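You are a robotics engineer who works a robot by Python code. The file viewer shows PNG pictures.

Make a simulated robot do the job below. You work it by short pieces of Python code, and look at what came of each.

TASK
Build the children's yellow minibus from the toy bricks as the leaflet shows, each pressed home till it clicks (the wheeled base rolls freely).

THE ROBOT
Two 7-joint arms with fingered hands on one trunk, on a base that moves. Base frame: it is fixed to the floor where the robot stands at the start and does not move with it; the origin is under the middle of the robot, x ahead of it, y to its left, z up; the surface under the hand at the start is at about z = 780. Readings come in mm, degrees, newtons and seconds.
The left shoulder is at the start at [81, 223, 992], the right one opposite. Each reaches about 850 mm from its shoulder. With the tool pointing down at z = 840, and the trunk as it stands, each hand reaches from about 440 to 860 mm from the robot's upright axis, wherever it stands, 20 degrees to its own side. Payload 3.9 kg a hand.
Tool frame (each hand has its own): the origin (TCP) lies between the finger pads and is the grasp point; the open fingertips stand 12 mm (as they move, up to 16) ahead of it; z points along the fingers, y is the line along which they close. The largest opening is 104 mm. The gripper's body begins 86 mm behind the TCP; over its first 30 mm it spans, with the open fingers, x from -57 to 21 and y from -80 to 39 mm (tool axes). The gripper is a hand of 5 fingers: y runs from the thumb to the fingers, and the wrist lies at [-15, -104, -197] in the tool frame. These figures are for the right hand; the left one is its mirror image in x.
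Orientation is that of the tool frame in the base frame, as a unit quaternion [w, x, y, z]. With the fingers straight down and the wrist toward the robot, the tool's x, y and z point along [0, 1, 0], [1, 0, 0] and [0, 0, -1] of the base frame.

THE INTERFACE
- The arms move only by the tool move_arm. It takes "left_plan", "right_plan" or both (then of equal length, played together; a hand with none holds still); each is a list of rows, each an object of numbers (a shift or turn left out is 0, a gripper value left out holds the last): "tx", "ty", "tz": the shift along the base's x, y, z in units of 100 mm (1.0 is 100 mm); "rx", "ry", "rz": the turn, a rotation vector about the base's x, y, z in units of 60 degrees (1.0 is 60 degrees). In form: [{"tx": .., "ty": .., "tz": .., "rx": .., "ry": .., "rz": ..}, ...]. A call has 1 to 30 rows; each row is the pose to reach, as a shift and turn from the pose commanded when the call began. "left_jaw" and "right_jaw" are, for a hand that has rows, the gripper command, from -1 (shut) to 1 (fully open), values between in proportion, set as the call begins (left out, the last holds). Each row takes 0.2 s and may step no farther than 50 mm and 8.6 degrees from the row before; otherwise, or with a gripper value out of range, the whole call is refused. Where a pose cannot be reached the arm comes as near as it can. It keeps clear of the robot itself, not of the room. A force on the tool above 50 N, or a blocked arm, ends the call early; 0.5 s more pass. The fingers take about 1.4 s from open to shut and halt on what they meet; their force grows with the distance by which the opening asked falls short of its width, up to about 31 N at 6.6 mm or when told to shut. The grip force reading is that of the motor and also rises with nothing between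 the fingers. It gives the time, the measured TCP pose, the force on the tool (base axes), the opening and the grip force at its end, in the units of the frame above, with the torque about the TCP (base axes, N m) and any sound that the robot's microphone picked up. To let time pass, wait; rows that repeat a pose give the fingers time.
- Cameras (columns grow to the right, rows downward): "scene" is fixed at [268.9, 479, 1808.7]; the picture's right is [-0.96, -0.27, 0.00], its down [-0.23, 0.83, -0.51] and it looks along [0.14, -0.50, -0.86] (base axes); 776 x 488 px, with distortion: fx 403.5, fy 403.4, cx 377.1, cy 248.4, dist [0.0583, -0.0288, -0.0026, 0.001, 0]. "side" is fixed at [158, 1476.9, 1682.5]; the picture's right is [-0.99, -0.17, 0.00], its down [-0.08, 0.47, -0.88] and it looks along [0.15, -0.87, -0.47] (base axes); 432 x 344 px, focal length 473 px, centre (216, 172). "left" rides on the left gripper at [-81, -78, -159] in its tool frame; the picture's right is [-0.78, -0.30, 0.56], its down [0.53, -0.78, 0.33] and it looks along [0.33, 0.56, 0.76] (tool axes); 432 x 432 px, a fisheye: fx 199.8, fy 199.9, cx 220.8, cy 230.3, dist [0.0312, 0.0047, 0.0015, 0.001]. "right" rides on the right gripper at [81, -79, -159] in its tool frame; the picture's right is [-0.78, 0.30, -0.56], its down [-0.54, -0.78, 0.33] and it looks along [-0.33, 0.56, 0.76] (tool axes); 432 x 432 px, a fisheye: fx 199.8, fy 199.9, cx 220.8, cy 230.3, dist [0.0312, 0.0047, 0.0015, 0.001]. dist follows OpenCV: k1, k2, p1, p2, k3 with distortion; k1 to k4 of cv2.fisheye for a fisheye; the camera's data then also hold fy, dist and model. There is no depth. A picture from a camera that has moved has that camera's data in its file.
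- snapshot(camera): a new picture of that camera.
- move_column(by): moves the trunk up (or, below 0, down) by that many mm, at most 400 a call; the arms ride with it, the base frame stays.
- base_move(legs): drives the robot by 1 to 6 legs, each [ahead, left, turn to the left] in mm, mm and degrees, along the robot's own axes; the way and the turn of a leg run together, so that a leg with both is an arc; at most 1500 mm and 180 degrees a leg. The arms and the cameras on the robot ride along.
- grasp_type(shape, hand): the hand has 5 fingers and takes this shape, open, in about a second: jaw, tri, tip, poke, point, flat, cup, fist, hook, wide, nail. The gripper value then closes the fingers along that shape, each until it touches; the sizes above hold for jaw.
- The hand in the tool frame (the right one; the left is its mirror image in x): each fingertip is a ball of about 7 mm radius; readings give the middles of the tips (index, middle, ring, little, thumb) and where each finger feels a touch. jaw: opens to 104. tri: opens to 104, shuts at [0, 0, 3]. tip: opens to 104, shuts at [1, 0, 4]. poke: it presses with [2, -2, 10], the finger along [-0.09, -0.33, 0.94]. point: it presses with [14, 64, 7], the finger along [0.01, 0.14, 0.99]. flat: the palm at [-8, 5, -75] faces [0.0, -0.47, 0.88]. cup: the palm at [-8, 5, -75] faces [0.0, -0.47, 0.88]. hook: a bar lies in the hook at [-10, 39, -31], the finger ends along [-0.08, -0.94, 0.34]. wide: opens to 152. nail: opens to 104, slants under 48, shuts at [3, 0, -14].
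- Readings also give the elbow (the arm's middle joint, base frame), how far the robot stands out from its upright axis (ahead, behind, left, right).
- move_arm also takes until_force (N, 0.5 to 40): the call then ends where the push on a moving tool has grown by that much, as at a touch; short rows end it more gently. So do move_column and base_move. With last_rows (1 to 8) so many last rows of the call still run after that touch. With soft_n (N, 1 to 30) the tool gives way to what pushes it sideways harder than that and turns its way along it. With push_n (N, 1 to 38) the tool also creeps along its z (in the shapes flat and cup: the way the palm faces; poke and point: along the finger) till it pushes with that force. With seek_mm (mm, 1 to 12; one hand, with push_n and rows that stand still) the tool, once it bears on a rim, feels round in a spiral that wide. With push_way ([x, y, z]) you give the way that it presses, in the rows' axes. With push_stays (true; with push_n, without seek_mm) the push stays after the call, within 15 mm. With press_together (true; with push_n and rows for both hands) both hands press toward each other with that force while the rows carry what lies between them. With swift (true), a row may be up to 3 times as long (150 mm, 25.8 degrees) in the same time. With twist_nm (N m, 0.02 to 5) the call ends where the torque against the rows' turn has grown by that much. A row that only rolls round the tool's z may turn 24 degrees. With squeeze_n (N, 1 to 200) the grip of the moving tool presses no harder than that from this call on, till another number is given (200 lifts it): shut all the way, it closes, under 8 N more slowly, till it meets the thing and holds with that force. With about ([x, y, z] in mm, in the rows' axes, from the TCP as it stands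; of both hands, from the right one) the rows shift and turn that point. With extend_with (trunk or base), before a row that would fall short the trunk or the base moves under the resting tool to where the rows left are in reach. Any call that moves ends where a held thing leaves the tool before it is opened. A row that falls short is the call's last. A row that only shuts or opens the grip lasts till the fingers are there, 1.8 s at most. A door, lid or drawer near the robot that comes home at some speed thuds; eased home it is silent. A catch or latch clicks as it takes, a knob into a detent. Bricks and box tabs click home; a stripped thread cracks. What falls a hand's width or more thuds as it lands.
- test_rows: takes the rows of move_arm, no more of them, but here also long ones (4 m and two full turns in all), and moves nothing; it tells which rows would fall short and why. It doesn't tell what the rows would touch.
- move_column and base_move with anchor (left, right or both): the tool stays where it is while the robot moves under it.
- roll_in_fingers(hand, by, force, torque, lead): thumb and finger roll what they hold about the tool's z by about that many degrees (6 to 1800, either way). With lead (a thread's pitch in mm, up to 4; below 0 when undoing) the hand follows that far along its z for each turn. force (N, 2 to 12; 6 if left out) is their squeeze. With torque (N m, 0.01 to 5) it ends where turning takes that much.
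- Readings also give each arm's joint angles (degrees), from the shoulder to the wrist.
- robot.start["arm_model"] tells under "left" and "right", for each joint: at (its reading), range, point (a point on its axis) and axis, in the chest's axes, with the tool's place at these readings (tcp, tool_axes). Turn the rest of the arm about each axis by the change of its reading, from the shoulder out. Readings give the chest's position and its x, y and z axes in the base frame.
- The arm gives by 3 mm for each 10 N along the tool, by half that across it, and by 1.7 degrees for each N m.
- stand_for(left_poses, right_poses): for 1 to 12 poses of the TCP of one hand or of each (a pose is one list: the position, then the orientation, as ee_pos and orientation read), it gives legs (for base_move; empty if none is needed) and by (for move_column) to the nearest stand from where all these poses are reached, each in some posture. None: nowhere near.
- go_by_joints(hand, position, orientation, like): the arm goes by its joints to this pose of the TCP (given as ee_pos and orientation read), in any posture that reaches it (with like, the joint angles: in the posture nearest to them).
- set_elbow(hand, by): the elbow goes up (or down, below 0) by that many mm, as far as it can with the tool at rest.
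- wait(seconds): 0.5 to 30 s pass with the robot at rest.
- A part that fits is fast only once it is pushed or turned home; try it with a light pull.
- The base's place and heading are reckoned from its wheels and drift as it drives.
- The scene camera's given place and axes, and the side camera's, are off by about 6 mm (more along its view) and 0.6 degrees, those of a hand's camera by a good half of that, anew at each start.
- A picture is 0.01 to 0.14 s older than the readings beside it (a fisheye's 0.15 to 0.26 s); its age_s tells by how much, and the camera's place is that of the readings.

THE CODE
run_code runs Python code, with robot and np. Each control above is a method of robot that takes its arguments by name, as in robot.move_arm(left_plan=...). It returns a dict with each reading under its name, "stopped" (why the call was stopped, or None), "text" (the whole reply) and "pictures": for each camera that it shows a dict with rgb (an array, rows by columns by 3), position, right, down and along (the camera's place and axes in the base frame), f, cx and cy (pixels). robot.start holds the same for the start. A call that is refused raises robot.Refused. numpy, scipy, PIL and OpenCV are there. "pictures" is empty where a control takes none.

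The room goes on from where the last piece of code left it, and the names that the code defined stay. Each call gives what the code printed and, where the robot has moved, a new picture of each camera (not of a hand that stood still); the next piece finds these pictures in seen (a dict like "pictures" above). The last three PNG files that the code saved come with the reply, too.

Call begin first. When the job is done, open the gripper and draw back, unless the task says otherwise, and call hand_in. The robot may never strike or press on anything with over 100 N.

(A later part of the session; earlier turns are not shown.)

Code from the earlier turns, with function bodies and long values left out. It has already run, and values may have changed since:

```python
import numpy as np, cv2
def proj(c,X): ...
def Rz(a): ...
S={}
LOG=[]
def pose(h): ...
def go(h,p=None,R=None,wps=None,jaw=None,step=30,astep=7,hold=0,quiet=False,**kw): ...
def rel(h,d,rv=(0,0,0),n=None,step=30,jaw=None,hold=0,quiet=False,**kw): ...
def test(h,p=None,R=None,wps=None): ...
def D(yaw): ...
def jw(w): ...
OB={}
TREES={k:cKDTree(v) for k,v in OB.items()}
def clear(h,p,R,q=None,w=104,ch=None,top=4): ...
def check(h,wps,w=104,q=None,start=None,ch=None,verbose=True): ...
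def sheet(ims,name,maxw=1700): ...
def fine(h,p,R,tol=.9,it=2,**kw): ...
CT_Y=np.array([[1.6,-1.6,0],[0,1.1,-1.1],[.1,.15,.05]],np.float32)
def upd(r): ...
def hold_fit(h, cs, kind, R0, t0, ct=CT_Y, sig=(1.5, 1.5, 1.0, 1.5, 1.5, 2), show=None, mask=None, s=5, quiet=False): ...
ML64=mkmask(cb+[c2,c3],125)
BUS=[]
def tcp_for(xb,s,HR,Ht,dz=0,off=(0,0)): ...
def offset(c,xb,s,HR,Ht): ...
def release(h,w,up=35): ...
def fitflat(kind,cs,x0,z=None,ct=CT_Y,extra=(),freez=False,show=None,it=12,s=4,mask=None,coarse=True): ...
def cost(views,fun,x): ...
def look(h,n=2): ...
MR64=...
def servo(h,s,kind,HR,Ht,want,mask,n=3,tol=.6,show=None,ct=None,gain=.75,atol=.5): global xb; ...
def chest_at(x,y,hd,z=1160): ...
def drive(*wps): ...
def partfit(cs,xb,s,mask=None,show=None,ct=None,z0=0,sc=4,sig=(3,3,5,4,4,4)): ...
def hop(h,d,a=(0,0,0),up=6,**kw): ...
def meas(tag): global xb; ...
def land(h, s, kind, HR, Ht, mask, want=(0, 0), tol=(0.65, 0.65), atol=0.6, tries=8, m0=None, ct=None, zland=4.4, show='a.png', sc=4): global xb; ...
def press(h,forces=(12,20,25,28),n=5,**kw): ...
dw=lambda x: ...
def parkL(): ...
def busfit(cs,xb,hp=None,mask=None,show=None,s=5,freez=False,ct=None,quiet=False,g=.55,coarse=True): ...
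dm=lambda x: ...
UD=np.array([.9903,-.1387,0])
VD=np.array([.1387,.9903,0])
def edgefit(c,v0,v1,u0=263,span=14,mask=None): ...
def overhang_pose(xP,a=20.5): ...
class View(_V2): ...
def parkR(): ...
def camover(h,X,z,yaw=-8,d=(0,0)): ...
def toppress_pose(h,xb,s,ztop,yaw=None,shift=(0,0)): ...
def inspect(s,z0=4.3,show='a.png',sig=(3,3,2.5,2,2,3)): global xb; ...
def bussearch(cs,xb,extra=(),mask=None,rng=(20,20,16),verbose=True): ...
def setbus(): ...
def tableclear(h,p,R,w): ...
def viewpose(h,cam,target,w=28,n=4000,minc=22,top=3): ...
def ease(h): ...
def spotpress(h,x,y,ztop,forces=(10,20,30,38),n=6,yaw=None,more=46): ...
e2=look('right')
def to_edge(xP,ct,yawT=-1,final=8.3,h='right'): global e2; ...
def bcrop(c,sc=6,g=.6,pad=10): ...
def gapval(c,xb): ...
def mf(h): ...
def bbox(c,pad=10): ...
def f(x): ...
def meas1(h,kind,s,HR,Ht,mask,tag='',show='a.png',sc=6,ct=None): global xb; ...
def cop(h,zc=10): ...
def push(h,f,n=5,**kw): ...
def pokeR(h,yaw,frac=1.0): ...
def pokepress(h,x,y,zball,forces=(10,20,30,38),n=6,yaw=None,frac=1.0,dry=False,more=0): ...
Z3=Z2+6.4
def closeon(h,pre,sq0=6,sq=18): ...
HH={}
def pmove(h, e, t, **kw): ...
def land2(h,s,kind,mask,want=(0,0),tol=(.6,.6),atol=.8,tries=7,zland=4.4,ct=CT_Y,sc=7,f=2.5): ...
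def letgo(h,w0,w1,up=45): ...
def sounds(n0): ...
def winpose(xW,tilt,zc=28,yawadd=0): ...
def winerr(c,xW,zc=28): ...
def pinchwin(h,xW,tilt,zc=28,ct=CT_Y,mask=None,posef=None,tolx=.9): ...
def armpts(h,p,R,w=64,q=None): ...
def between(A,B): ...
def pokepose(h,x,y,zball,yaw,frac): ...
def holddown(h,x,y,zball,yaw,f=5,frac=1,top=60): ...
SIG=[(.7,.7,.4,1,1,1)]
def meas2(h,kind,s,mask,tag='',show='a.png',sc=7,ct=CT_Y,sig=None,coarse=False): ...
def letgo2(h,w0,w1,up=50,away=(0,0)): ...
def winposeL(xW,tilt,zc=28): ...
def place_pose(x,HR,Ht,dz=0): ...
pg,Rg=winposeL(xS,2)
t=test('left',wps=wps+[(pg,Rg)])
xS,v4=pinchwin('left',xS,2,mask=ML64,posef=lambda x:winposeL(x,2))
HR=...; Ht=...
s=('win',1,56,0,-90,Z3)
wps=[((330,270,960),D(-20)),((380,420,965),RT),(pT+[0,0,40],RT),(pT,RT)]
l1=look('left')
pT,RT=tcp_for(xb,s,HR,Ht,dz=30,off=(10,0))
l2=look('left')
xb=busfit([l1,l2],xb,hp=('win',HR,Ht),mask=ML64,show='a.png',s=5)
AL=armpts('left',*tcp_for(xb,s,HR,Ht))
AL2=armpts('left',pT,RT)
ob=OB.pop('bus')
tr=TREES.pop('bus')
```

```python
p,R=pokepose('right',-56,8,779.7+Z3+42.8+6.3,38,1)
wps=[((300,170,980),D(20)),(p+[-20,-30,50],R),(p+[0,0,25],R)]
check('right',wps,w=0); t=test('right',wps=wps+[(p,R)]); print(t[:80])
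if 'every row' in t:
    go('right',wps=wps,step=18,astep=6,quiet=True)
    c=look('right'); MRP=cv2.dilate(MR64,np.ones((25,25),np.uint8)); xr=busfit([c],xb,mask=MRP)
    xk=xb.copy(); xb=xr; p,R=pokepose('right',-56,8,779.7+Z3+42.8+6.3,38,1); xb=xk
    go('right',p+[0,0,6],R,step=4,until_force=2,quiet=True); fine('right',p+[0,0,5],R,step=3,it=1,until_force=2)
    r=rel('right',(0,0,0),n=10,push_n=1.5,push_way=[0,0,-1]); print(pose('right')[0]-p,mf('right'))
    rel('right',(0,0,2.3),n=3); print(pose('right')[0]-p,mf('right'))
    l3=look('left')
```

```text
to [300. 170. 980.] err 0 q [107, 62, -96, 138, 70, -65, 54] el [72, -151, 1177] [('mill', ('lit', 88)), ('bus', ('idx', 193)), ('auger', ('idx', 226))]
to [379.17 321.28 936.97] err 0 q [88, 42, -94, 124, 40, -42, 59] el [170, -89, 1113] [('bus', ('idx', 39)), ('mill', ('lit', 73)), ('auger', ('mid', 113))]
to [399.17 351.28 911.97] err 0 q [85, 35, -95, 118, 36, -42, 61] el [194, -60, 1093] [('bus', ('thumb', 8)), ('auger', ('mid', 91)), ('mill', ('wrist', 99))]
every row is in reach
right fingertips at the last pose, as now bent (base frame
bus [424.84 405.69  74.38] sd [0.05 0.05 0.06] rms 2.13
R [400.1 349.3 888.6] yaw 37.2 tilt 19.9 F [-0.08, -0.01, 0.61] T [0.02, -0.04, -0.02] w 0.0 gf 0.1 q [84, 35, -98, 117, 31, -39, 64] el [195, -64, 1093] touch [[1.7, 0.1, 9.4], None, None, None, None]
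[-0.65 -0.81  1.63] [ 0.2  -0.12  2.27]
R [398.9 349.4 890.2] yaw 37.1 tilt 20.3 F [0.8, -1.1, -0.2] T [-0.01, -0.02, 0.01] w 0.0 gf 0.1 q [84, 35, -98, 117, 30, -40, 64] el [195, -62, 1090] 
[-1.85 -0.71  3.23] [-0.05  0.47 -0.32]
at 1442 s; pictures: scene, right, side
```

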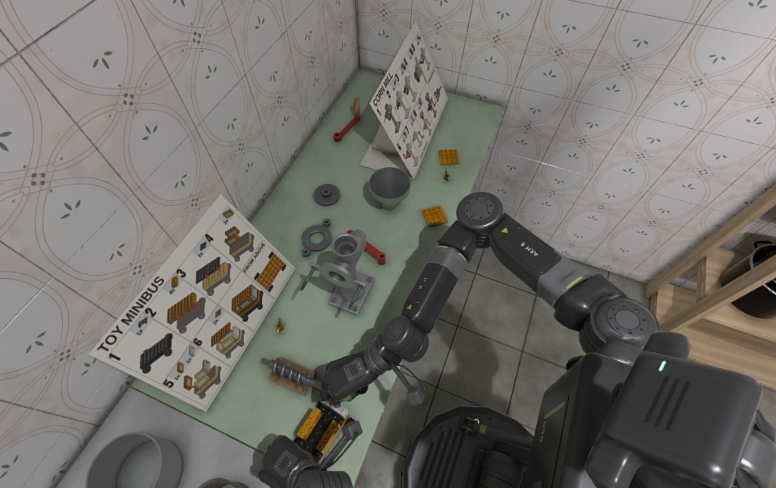

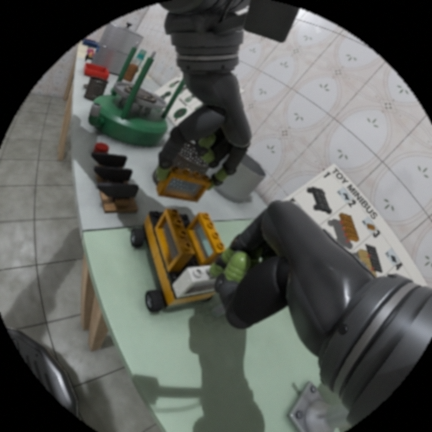

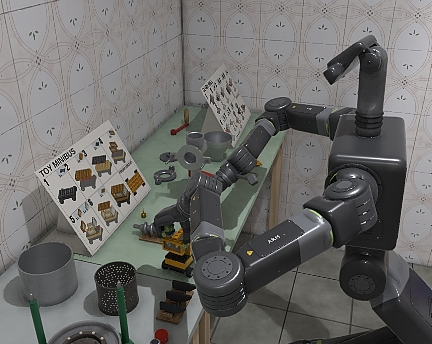

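```python
MLH=ML64.copy(); MLH[:232,312:]=1
HR,Ht=hold_fit('left',[l2,l3],'win',*HH['left'],mask=ML64,sig=(.7,.7,.4,1,1,1)); HH['left']=(HR,Ht)
rel('left',(0,0,0),n=2,jaw=-1,squeeze_n=20,quiet=True)
xb=busfit([l3],xb,hp=('win',HR,Ht),mask=MLH)
pT,RT=tcp_for(xb,s,HR,Ht,dz=13,off=(3,0))
go('left',pT,RT,step=4,quiet=True,until_force=3)
f3_=look('left'); HR,Ht=hold_fit('left',[f3_],'win',HR,Ht,mask=ML64,sig=(.7,.7,.4,1,1,1),show='b.png',s=7); HH['left']=(HR,Ht)
SIG[0]=(.1,.1,.1,.15,.15,.15)
ok=land2('left',s,'win',MLH,sc=6); print(ok,S['right_force'])
```

```text
in hand t [-0.57 -1.15 32.47] up [  1.47  -0.12 -57.28] x axis angle 89.70 sd [0.15 0.24 0.28 0.32 0.21 0.18] rms 1.46
bus [423.64 406.91  74.14] sd [0.02 0.03 0.02] rms 2.36
in hand t [ 0.18 -0.79 32.44] up [  0.73  -0.29 -57.29] x axis angle 89.40 sd [0.26 0.37 0.35 0.54 0.43 0.37] rms 1.80
now Ht [ 0.17 -0.84 32.47] rms 1.72 2.33 bus [423.51 407.12  74.09] offset along,across,up [ 4.06 -2.07 12.04] turn [-0.31 -0.71  0.25]
try Ht [ 0.24 -0.89 32.46] rms 2.03 2.46 bus [424.06 406.26  74.18] offset along,across,up [-1.14  1.27  7.72] turn [-0.63 -0.22  0.33]
try Ht [ 0.32 -0.9  32.42] rms 2.06 2.52 bus [423.02 406.52  74.17] offset along,across,up [-0.3   0.81  6.98] turn [ 0.09 -0.25 -0.4 ]
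try Ht [ 0.28 -0.95 32.47] rms 2.10 2.61 bus [422.89 408.05  74.06] offset along,across,up [-0.26 -0.19  6.66] turn [ 0.08 -0.33  0.17]
landed F3.4 Ht [ 0.27 -0.95 32.48] rms 2.03 2.46 bus [423.91 408.55  74.17] offset along,across,up [-1.9  -0.24  4.34] turn [-0.02 -0.31  0.18]
try Ht [ 0.3  -0.99 32.49] rms 2.09 2.58 bus [424.55 407.08  74.12] offset along,across,up [-0.65 -0.13  5.99] turn [ 0.03 -0.3   0.15]
try Ht [ 0.35 -1.   32.46] rms 2.00 2.50 bus [424.04 407.55  74.15] offset along,across,up [ 0.65 -0.73  5.65] turn [ 0.03 -0.31  0.17]
try Ht [ 0.39 -1.01 32.44] rms 1.97 2.48 bus [423.77 406.92  74.11] offset along,across,up [0.34 0.2  6.82] turn [ 0.03 -0.25  0.13]
landed F4.0 Ht [ 0.35 -0.99 32.45] rms 2.15 2.59 bus [423.7  408.    74.13] offset along,across,up [-1.33 -0.24  3.2 ] turn [-0.14 -0.37  0.1 ]
try Ht [ 0.33 -0.97 32.45] rms 2.05 2.59 bus [423.27 406.32  74.13] offset along,across,up [0.41 0.67 6.45] turn [ 0.11 -0.36  0.15]
False [-0.2, 0.1, -1.3]
at 1461 s; pictures: scene, left, side, b.png, a.png
```

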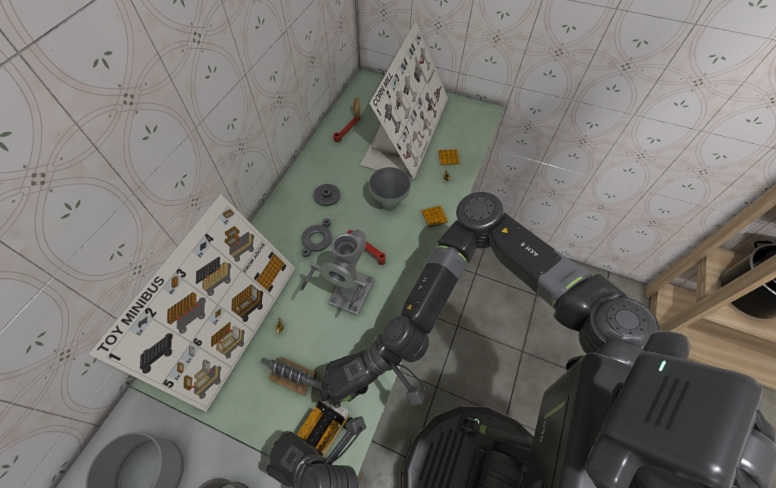

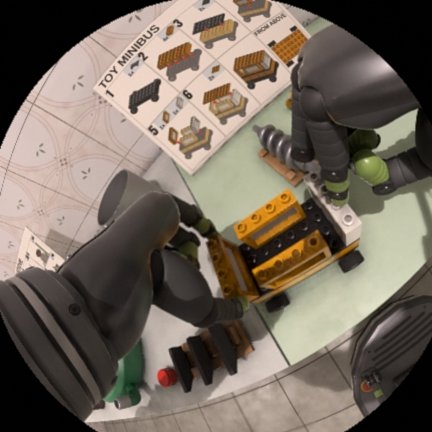

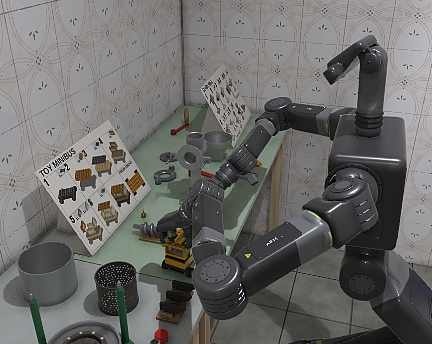

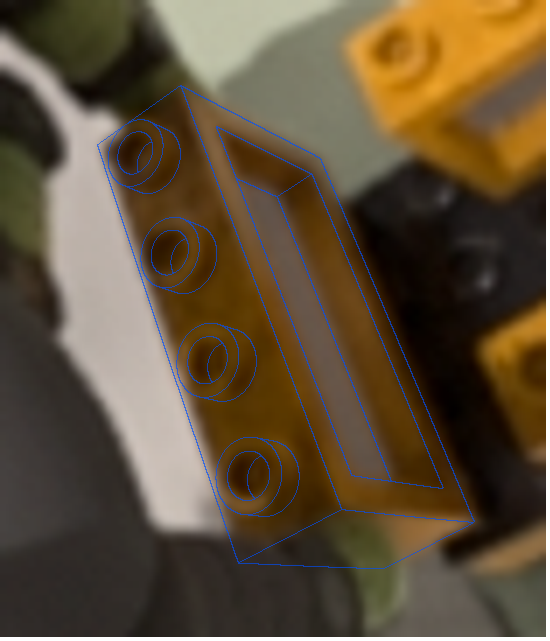

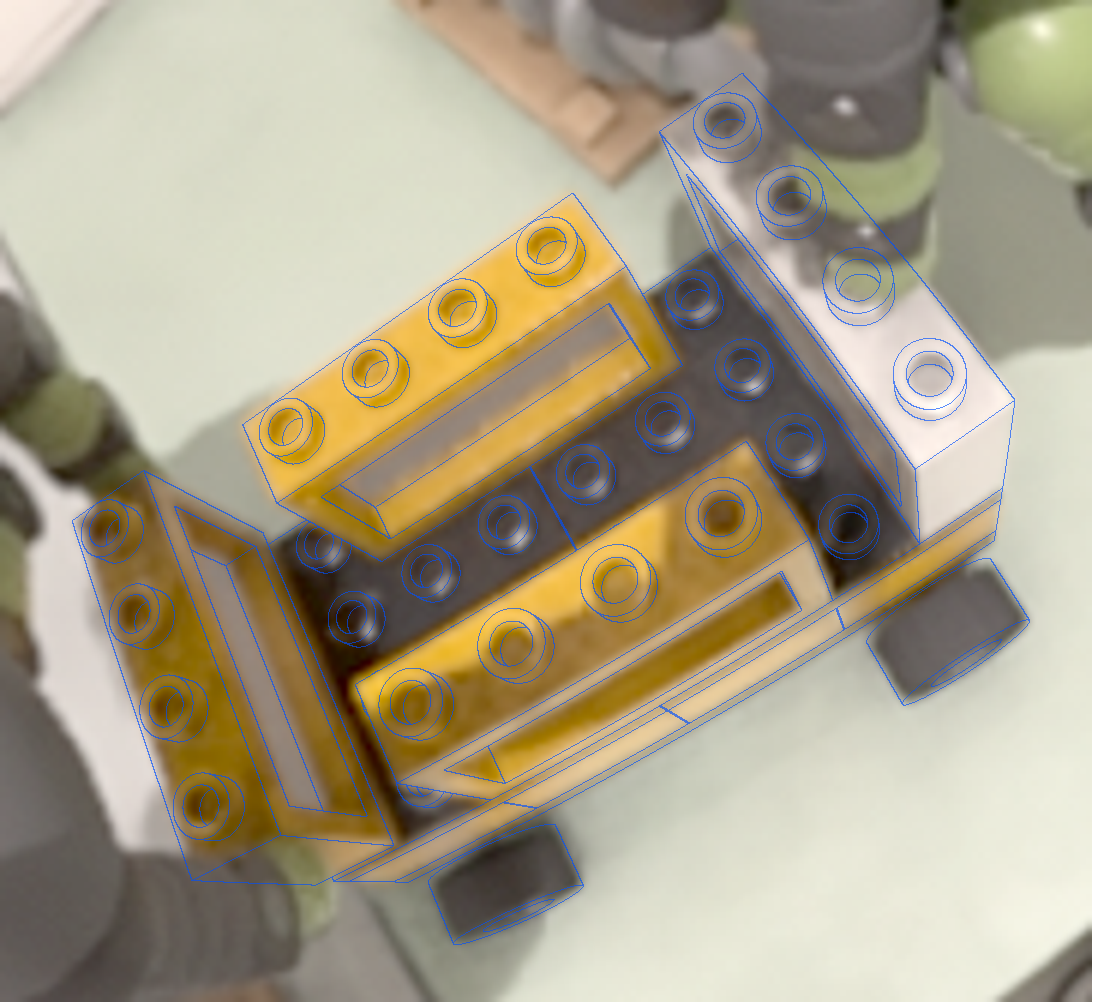

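```python
def land3(h,s,kind,mask,aim=(0,0),acc=(.75,.75),tries=8,zland=4.4,ct=CT_Y,sc=6,f=2.5,first=True,centre=(0,0)):
    aim=np.array(aim,float)
    for i in range(tries):
        if i or not first:
            for j in range(3):
                if j or not i: c,d,a=meas2(h,kind,s,mask,'  hover',ct=ct,sc=sc,show=None)
                if (j or not i) and (np.abs(d[:2]-aim)<1.0).all() and d[2]<zland+3.4 and abs(a[2])<.7: break
                e=np.r_[aim,zland+2]-d; e[:2]*=.8; t=-a*[.7,.7,.85]*(np.abs(a)>[.5,.5,.3])
                if np.abs(e[:2]).max()>8: return False
                hop(h,pmove(h,e,t),t,up=2.5,until_force=3)
        r=rel(h,(0,0,0),n=5,push_n=f,push_way=[0,0,-1],quiet=True); c,d,a=meas2(h,kind,s,mask,'landed F%.1f'%S[h+'_force'][2],ct=ct,sc=sc)
        if (np.abs(d[:2]-centre)<acc).all() and d[2]<zland+1.5 and abs(a[2])<.9: return True
    return False
ok=land3('left',s,'win',MLH,aim=(.5,0)); print(ok,S['right_force'])
```

```text
landed F2.6 Ht [ 0.35 -0.97 32.45] rms 2.16 2.65 bus [423.9  406.65  74.1 ] offset along,across,up [0.18 0.71 4.66] turn [-0.14 -0.49  0.18]
True [0.0, 0.4, 0.8]
at 1463 s; pictures: scene, side, a.png
```

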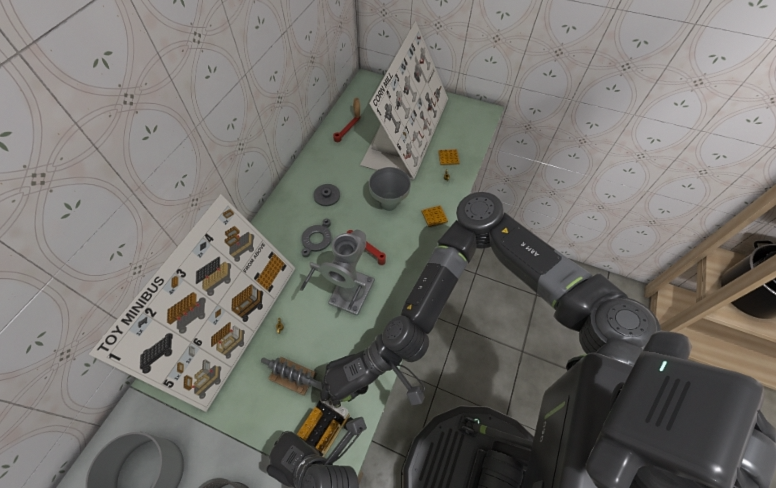

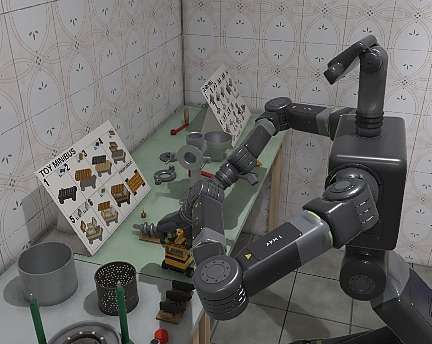

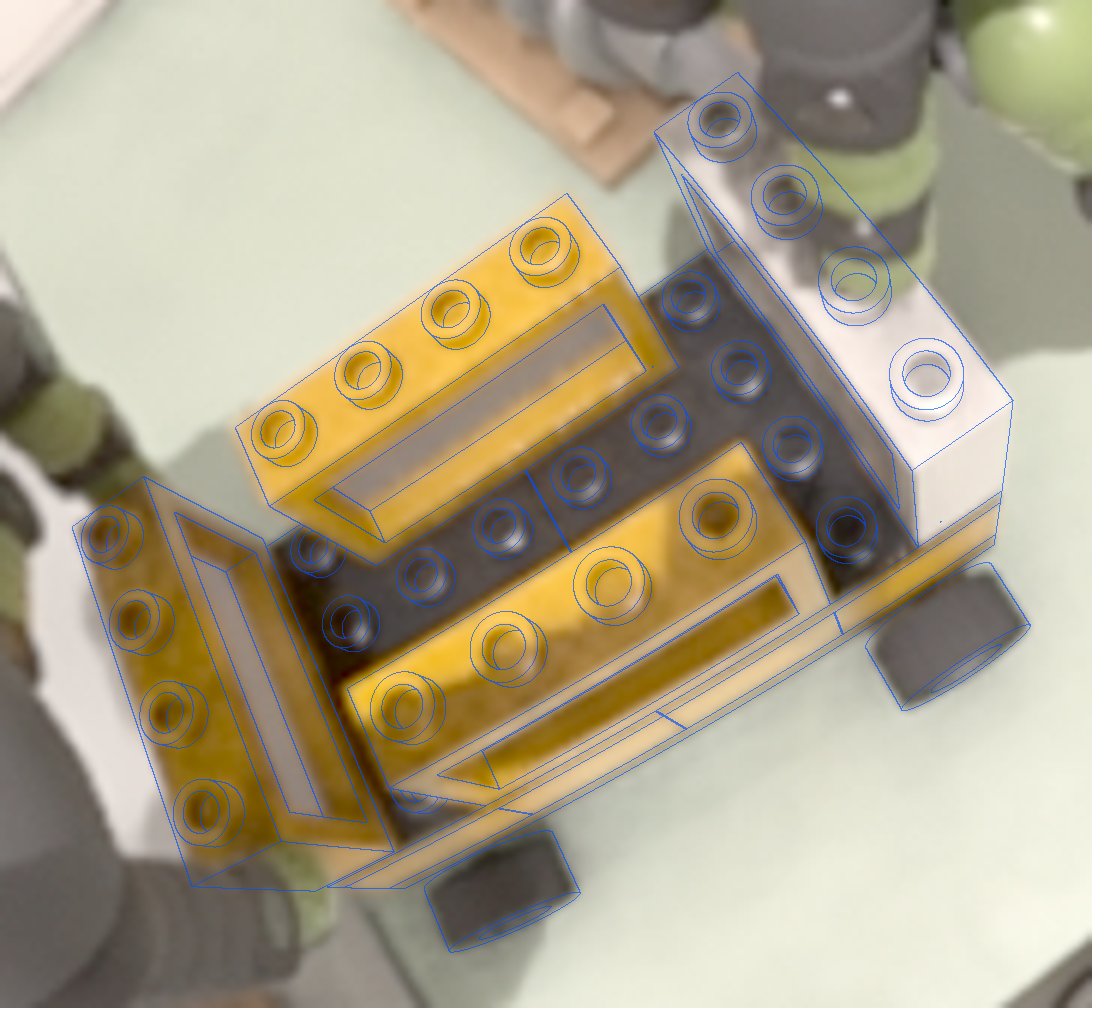

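```python
n0=len(LOG); z0=pose('left')[0][2]; ok=False
for f in(6,9,12,14.5,17):
    r=push('left',f,n=5,push_way=[0,0,-1]); print('   right F',S['right_force'],S.get('right_touch'))
    if 'click' in r['text']: ok=True; break
    if r['stopped'] or z0-pose('left')[0][2]>7: break
print(ok)
c,d,a=meas2('left','win',s,MLH,'pressed',sig=(1,1,1,2,2,2),sc=6)
```

```text
push 6 [439.4 459.9 872. ] F [-0.8, 0.2, 5.3] cop [ 55.75 -23.39] w 53.3 [[0.1, 31.2, 4.3], None, None, None, [-0.4, -31.4, 3.4]] []
   right F [-0.4, 1.0, -0.2] None
push 9 [439.4 460.1 871.1] F [-1.1, 0.4, 9.4] cop [50.3   1.42] w 53.4 [[0.1, 30.6, 3.7], None, None, None, [-0.4, -32.7, 3.2]] []
   right F [0.5, 0.0, 0.2] None
push 12 [441.5 459.4 870.1] F [-1.8, 0.5, 9.3] cop [54.39 -0.35] w 53.3 [[0.2, 31.4, 4.3], None, None, None, [-0.6, -32.2, 3.3]] []
   right F [0.2, 0.2, 0.3] None
push 14.5 [439.3 459.2 867.1] F [-2.1, 1.1, 14.5] cop [55.37 -0.31] w 53.3 [[-0.1, 31.2, 4.1], None, None, None, [0.2, -33.0, 3.8]] ['heard: click']
   right F [-1.2, -0.1, 0.1] None
True
pressed Ht [ 0.23 -1.24 32.16] rms 2.16 2.62 bus [422.24 406.19  74.05] offset along,across,up [ 0.18 -0.52 -1.38] turn [-0.1   1.46  0.6 ]
at 1468 s; pictures: scene, left, side, a.png
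```

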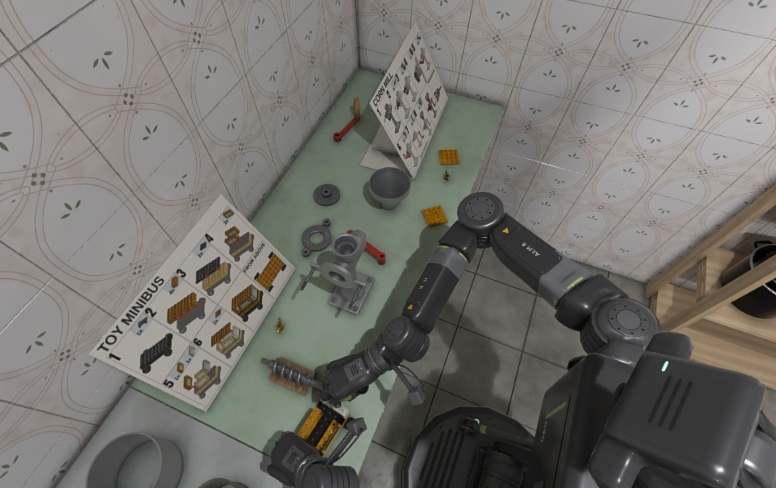

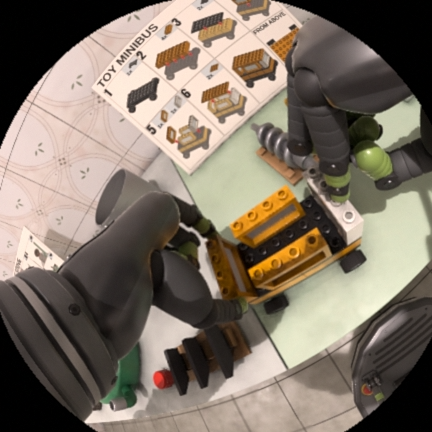

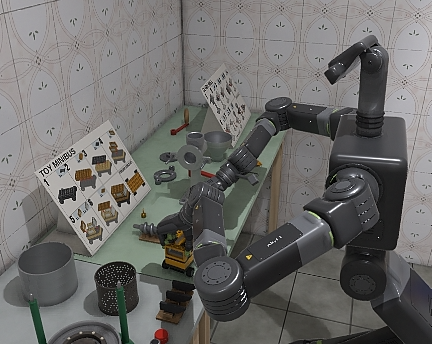

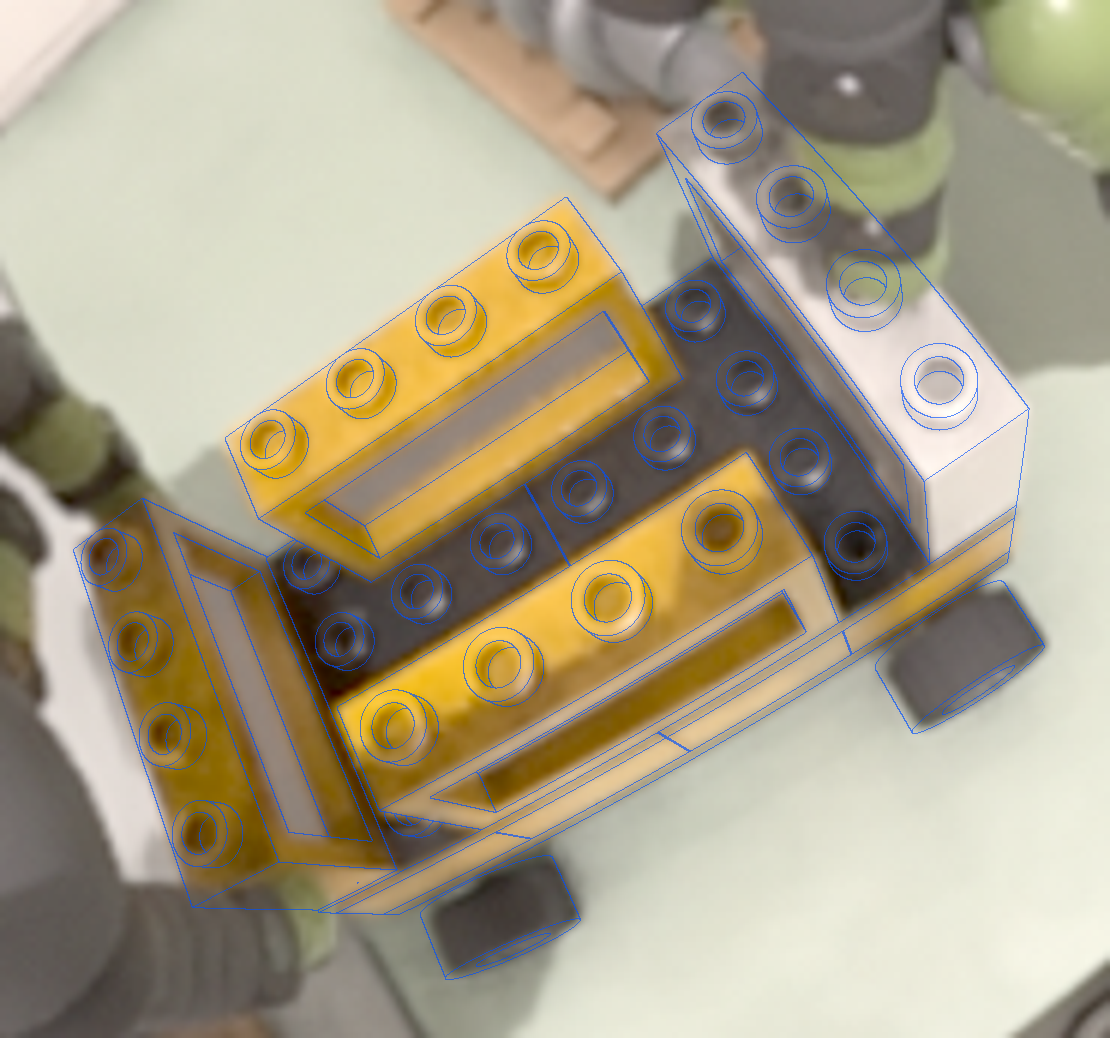

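```python
ok=letgo2('left',64,82,away=(0,0)); 
rel('right',(-10,-20,45),step=8,quiet=True); go('right',wps=[((300,170,990),D(20)),((270,20,1010),D(0))],step=25,quiet=True)
sounds(n0)
def partsfit(cs,mask,idx,show=None):
    global xb
    keep=list(BUS)
    for i in idx:
        si=keep[i]; BUS[:]=keep[:i]+keep[i+1:]
        try: print(si[0],si[2:4],end=' '); partfit(cs,xb,si,mask=mask,z0=0)
        finally: BUS[:]=keep
BUS.append(s); setbus()
va=look('left')
go('left',*camover('left',np.r_[xb[:2],0],915,yaw=-16,d=(-35,10)),step=15,quiet=True); vb=look('left')
xb=busfit([va,vb],xb,mask=ML64,show='a.png',s=5)
partsfit([va,vb],ML64,[6,7,8,9])
```

```text
[-0.5, -0.3, 10.9]
[0.0, 1.1, 5.7]
None [0.2, -0.1, -0.4]
L [439.8 459.8 909.7] yaw -16.1 tilt 1.1 F [-0.1, -0.2, -0.2] T [0.01, -0.01, -0.02] w 80.5 gf 0.0 q [73, 48, -71, 121, 47, -83, 61] el [261, 788, 1062] 
sounds: [(1467.7, 'heard: click')]
bus [423.44 406.29  74.05] sd [0.01 0.01 0.01] rms 3.06
win (0, -24) bus [423.38 406.32  74.08] part offset [ 0.07 -0.68 -0.23] turn [-0.8  -0.09 -0.12] sd [0.07 0.06 0.1  0.09 0.11 0.08] rms 2.94
win (0, 24) bus [423.46 406.3   74.02] part offset [-0.16 -0.44 -0.41] turn [-0.83  0.15  0.2 ] sd [0.06 0.04 0.09 0.07 0.1  0.04] rms 3.01
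win (-56, 0) bus [423.48 406.28  74.13] part offset [-1.19 -0.14  0.06] turn [-0.49  1.82 -0.04] sd [0.03 0.04 0.05 0.06 0.04 0.03] rms 3.06
win (56, 0) bus [423.43 406.28  74.05] part offset [ 0.32 -1.21  0.22] turn [-1.89 -0.45 -0.71] sd [0.11 0.12 0.16 0.17 0.17 0.1 ] rms 3.01
at 1485 s; pictures: scene, right, left, side, a.png
```

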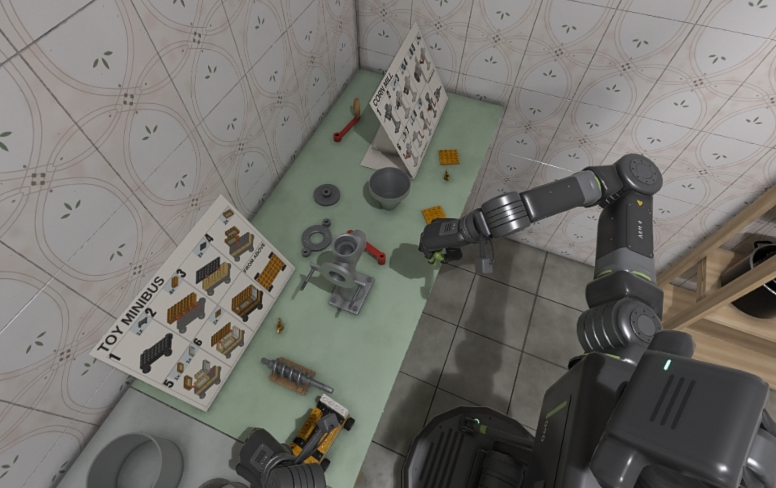

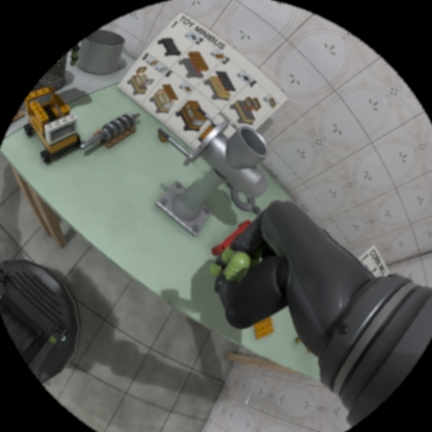

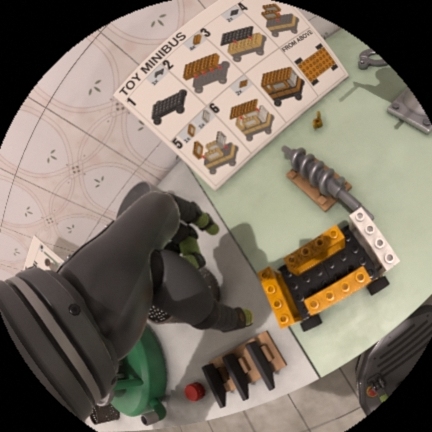

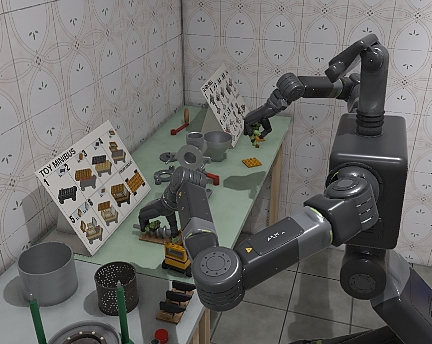

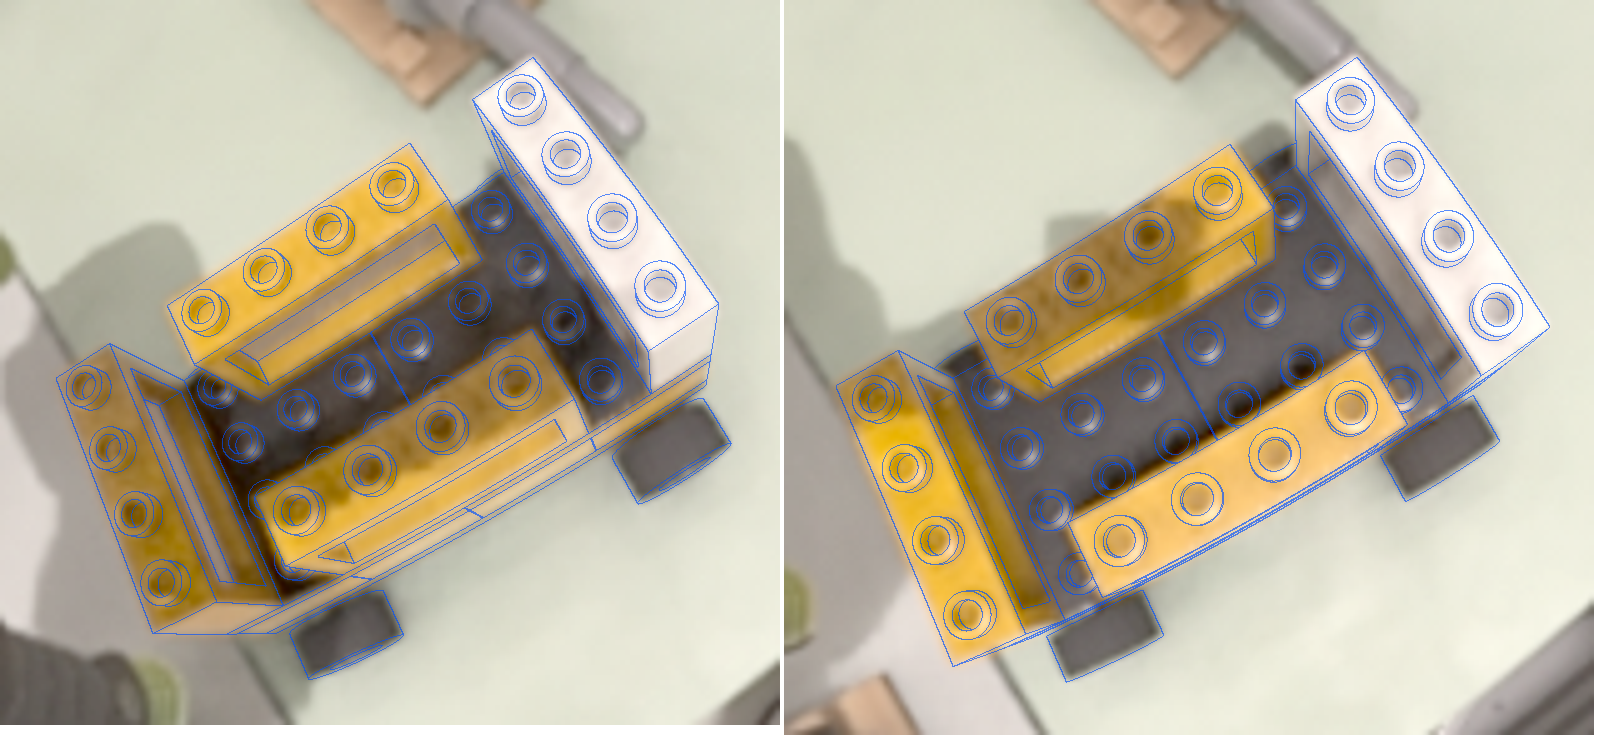

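```python
go('left',wps=[((430,490,990),D(-20)),((325,520,1070),D(-25))],step=25)
r=upd(robot.grasp_type(shape='tri',hand='right'))
r=drive((-55,150,-8))
xY=np.array([298,-278,33.])
wps=[((270,-260,950),D(5)),((275,-300,880),D(20))]
check('right',wps,w=90)
go('right',*wps[0],step=20,jaw=jw(90),quiet=True); y1=look('right')
go('right',*wps[1],step=15,quiet=True); y2=look('right')
xY=fitflat('plate',[y1,y2],xY,mask=MR64,show='a.png',s=6)
v0=xY[:2]@VD[:2]; print(v0)
for c in(y1,y2): edgefit(c,v0-60,v0+120,mask=MR64)
for yw in(xY[2],xY[2]-90):
    R=D(yw); print(yw,clear('right',np.r_[xY[:2],794]-9*R[:,1],R,w=90,top=3))
```

```text
L [ 324.4  522.8 1067.6] yaw -25.2 tilt 0.3 F [-0.1, -0.6, -1.2] T [0.01, 0.0, -0.01] w 80.5 gf 0.0 q [90, 65, -53, 139, 84, -93, 55] el [204, 857, 1136] 
L [ 321.9  298.5 1066.8] yaw -25.3 tilt 0.3 F [0.0, 0.7, -0.1] T [0.01, -0.02, -0.01] w 80.5 gf 0.0 q [90, 65, -53, 139, 84, -93, 55] el [202, 634, 1139] 
R [ 267.9 -202.  1009.7] yaw -0.2 tilt 0.3 F [0.7, -0.8, 0.7] T [-0.02, 0.01, 0.0] w 102.1 gf 0.0 q [113, 87, -92, 137, 77, -73, 45] el [-68, -402, 1150] 
[-56.8, 149.9, -8.3]
to [ 270. -260.  950.] err 0 q [106, 95, -100, 129, 76, -59, 25] el [-113, -399, 1132] [('hopper', ('mid', 75)), ('millleaf', ('mid', 195)), ('nut2', ('mid', 203))]
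to [ 275. -300.  880.] err 0 q [101, 95, -108, 116, 90, -44, -10] el [-112, -399, 1130] [('hopper', ('mid', 44)), ('nut2', ('thumb', 130)), ('millleaf', ('mid', 147))]
plate [ 304.14 -273.5    33.24] sd [0.07 0.07 0.12] rms 1.21
-228.66430890869026
edge u at v=-198: 265.95 slope -0.43 deg, n 37/45, camera u 210
edge u at v=-198: 266.17 slope -0.61 deg, n 45/45, camera u 208
33.23658745982927 [('hopper', 'palm', 22), ('nut2', 'thumb2', 106), ('millleaf', 'lit', 118)]
-56.76341254017073 [('hopper', 'idx', 46), ('nut2', 'mid', 104), ('millleaf', 'idx', 105)]
at 1495 s; pictures: scene, right, left, side, a.png
```

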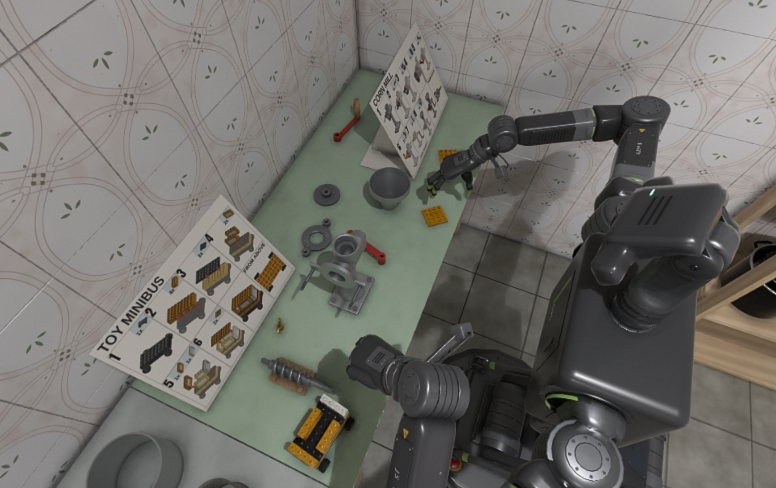

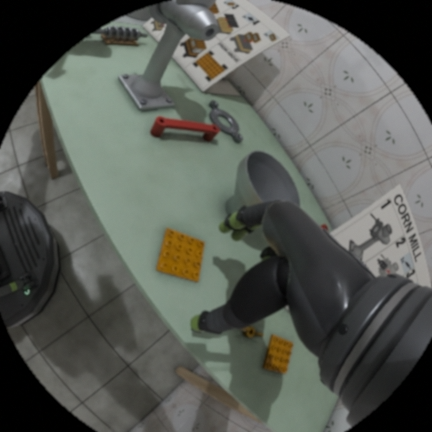

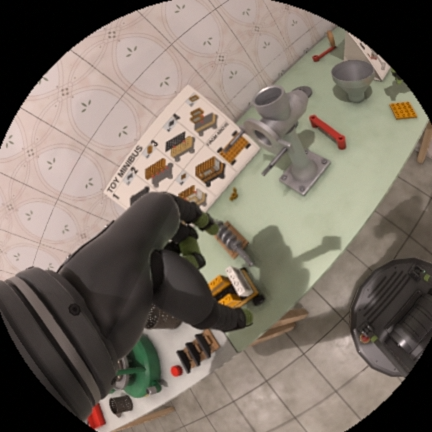

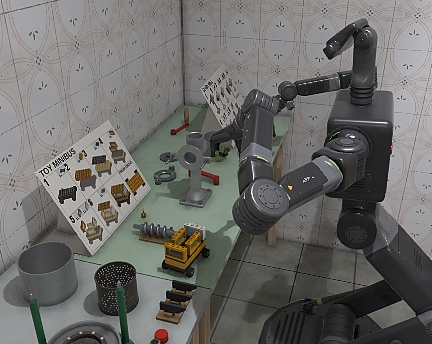

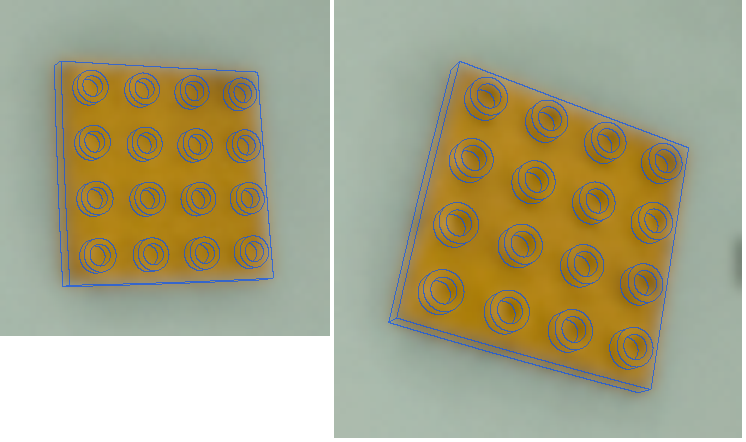

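```python
UE=266.3
ims=[]
for c in(y1,y2):
    im=cv2.resize(c['rgb'],None,fx=3,fy=3,interpolation=cv2.INTER_CUBIC).copy()
    th=np.linspace(0,2*np.pi,40); P=np.c_[452+66*np.cos(th),-286+66*np.sin(th),888+0*th]
    for u in proj(c,P): cv2.circle(im,tuple((u*3+1).astype(int)),2,(255,0,0),-1)
    ims.append(im[300:950,400:1100])
sheet(ims,'a.png')
R=D(xY[2]); p=np.r_[xY[:2],794]-9*R[:,1]
for nm,t in(('idx knuckle',(9,74,-55)),('mid knuckle',(-10,74,-55)),('lit',(-58,35,-60)),('back',(-17,60,-95)),('corner',(-58,45,-95))):
    q=p+R@np.array(t,float); print(nm,q,np.hypot(q[0]-452,q[1]+286)-66)
```

```text
idx knuckle [ 353.57 -230.35  849.  ] 47.071192828325195
mid knuckle [ 363.99 -246.24  849.  ] 30.577609807607033
lit [ 357.68 -307.76  854.  ] 30.802655552020838
back [ 356.11 -259.77  889.  ] 33.409859204018986
corner [ 366.04 -302.28  889.  ] 21.48886453255996
at 1495 s; pictures: a.png
```

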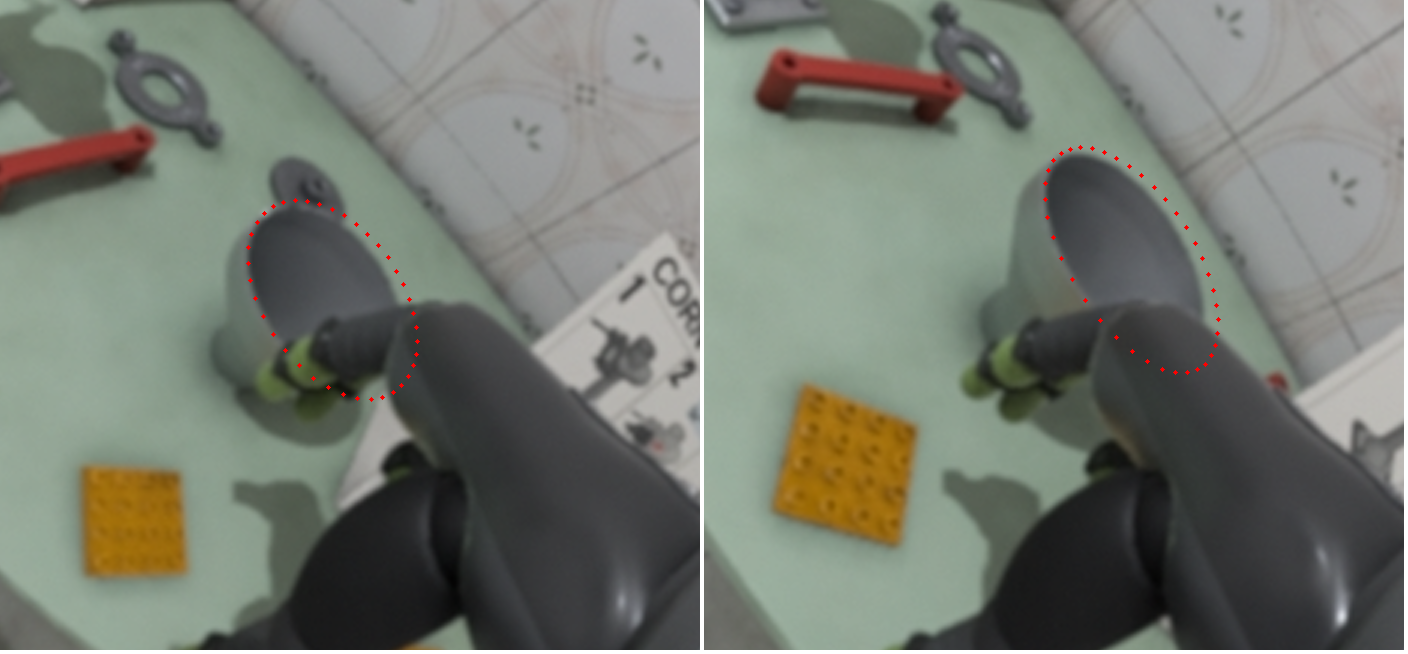

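```python
n0=len(LOG)
go('right',np.r_[xY[:2],850]-14*R[:,1],R,step=8,until_force=2,quiet=True)
xY,ok=to_edge(xY,CT_Y,final=8.3); print(ok,xY); sounds(n0)
v0=xY[:2]@VD[:2]; edgefit(e2,v0+45,v0+140,u0=266,mask=MR64); edgefit(e2,v0-140,v0-45,u0=266,mask=MR64)
```

```text
plate [ 303.78 -273.77   33.34] sd [0.06 0.06 0.12] rms 1.21
plate [ 253.91 -294.3    13.83] sd [0.1  0.09 0.17] rms 1.34
inside by 26.0 in tool [-9.32 13.81 14.7 ]
False [ 253.91 -294.3    13.83]
sounds: []
code79:12: RankWarning: Polyfit may be poorly conditioned
  pf=np.polyfit(vs[ok],u[ok],1)
code79:14: RankWarning: Polyfit may be poorly conditioned
  r=u-np.polyval(pf,vs); k=ok&(np.abs(r)<max(.5,2*np.median(np.abs(r[ok])))); pf=np.polyfit(vs[k],u[k],1)
code79:14: RankWarning: Polyfit may be poorly conditioned
  r=u-np.polyval(pf,vs); k=ok&(np.abs(r)<max(.5,2*np.median(np.abs(r[ok])))); pf=np.polyfit(vs[k],u[k],1)
code79:14: RankWarning: Polyfit may be poorly conditioned
  r=u-np.polyval(pf,vs); k=ok&(np.abs(r)<max(.5,2*np.median(np.abs(r[ok])))); pf=np.polyfit(vs[k],u[k],1)
code79:14: RankWarning: Polyfit may be poorly conditioned
  r=u-np.polyval(pf,vs); k=ok&(np.abs(r)<max(.5,2*np.median(np.abs(r[ok])))); pf=np.polyfit(vs[k],u[k],1)
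edge u at v=-163: 322.52 slope -64.40 deg, n 1/24, camera u 176
edge u at v=-348: 256.25 slope -2.51 deg, n 4/24, camera u 176
at 1506 s; pictures: scene, right, side, a.png
```

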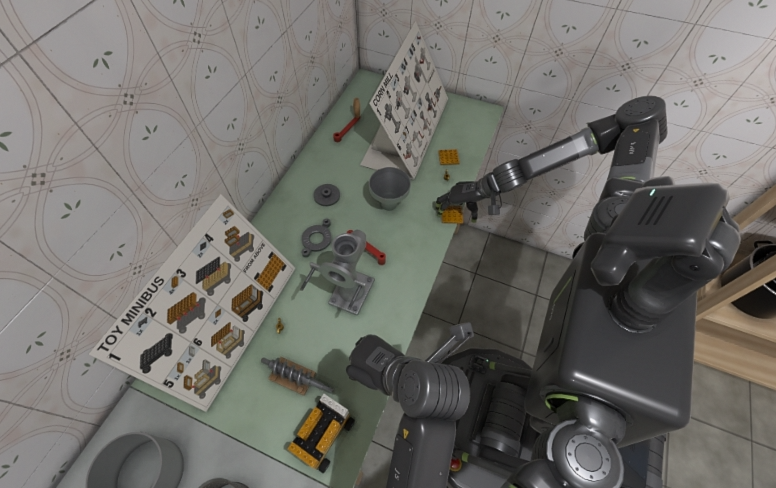

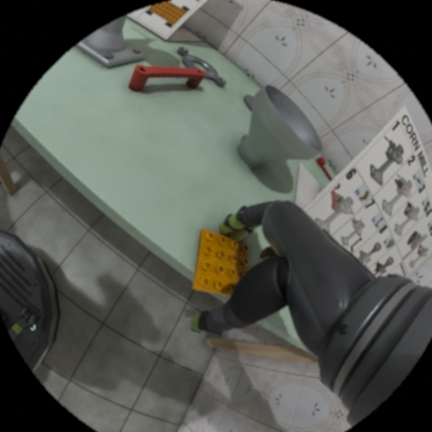

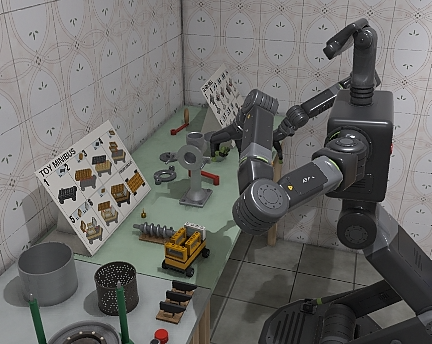

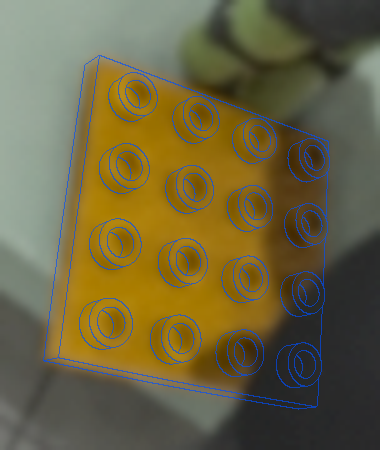

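```python
R=D(-1); tx,ty=R[:,0],R[:,1]
def pl(tag):
    global xY
    c=look('right'); xY=fitflat('plate',[c],xY,mask=MR64,show='a.png',s=5); t=c['R'].T@(np.r_[xY[:2],779.7]-c['tcp'])
    print(tag,'inside %.1f'%(xY[:2]@UD[:2]-UE),'in tool',t,'z',c['tcp'][2]); return t
rel('right',9*ty,n=4,quiet=True)
rel('right',-17*tx+[0,0,793.7-pose('right')[0][2]],n=8,until_force=2,quiet=True); t=pl('shifted')
# gap of the right finger to the slanted back edge
phi=np.radians(xY[2]+1); a=-9-t[0]; yedge=t[1]+(32-a*np.sin(phi))/np.cos(phi); gap=45.5-yedge; print('gap',gap)
rel('right',-gap*ty,n=4,until_force=2,quiet=True)
rel('right',-7*ty-3.5*tx,n=8,until_force=3,quiet=True); t=pl('pushed')
```

```text
plate [ 252.97 -294.02   14.09] sd [0.06 0.06 0.11] rms 1.28
shifted inside 25.0 in tool [ 8.36  3.55 12.9 ] z 792.640993774027
gap 4.126835835094774
plate [ 247.63 -292.79    8.55] sd [0.07 0.07 0.12] rms 1.14
pushed inside 19.5 in tool [11.21  8.26 13.04] z 792.7985009144155
at 1513 s; pictures: scene, right, side, a.png
```

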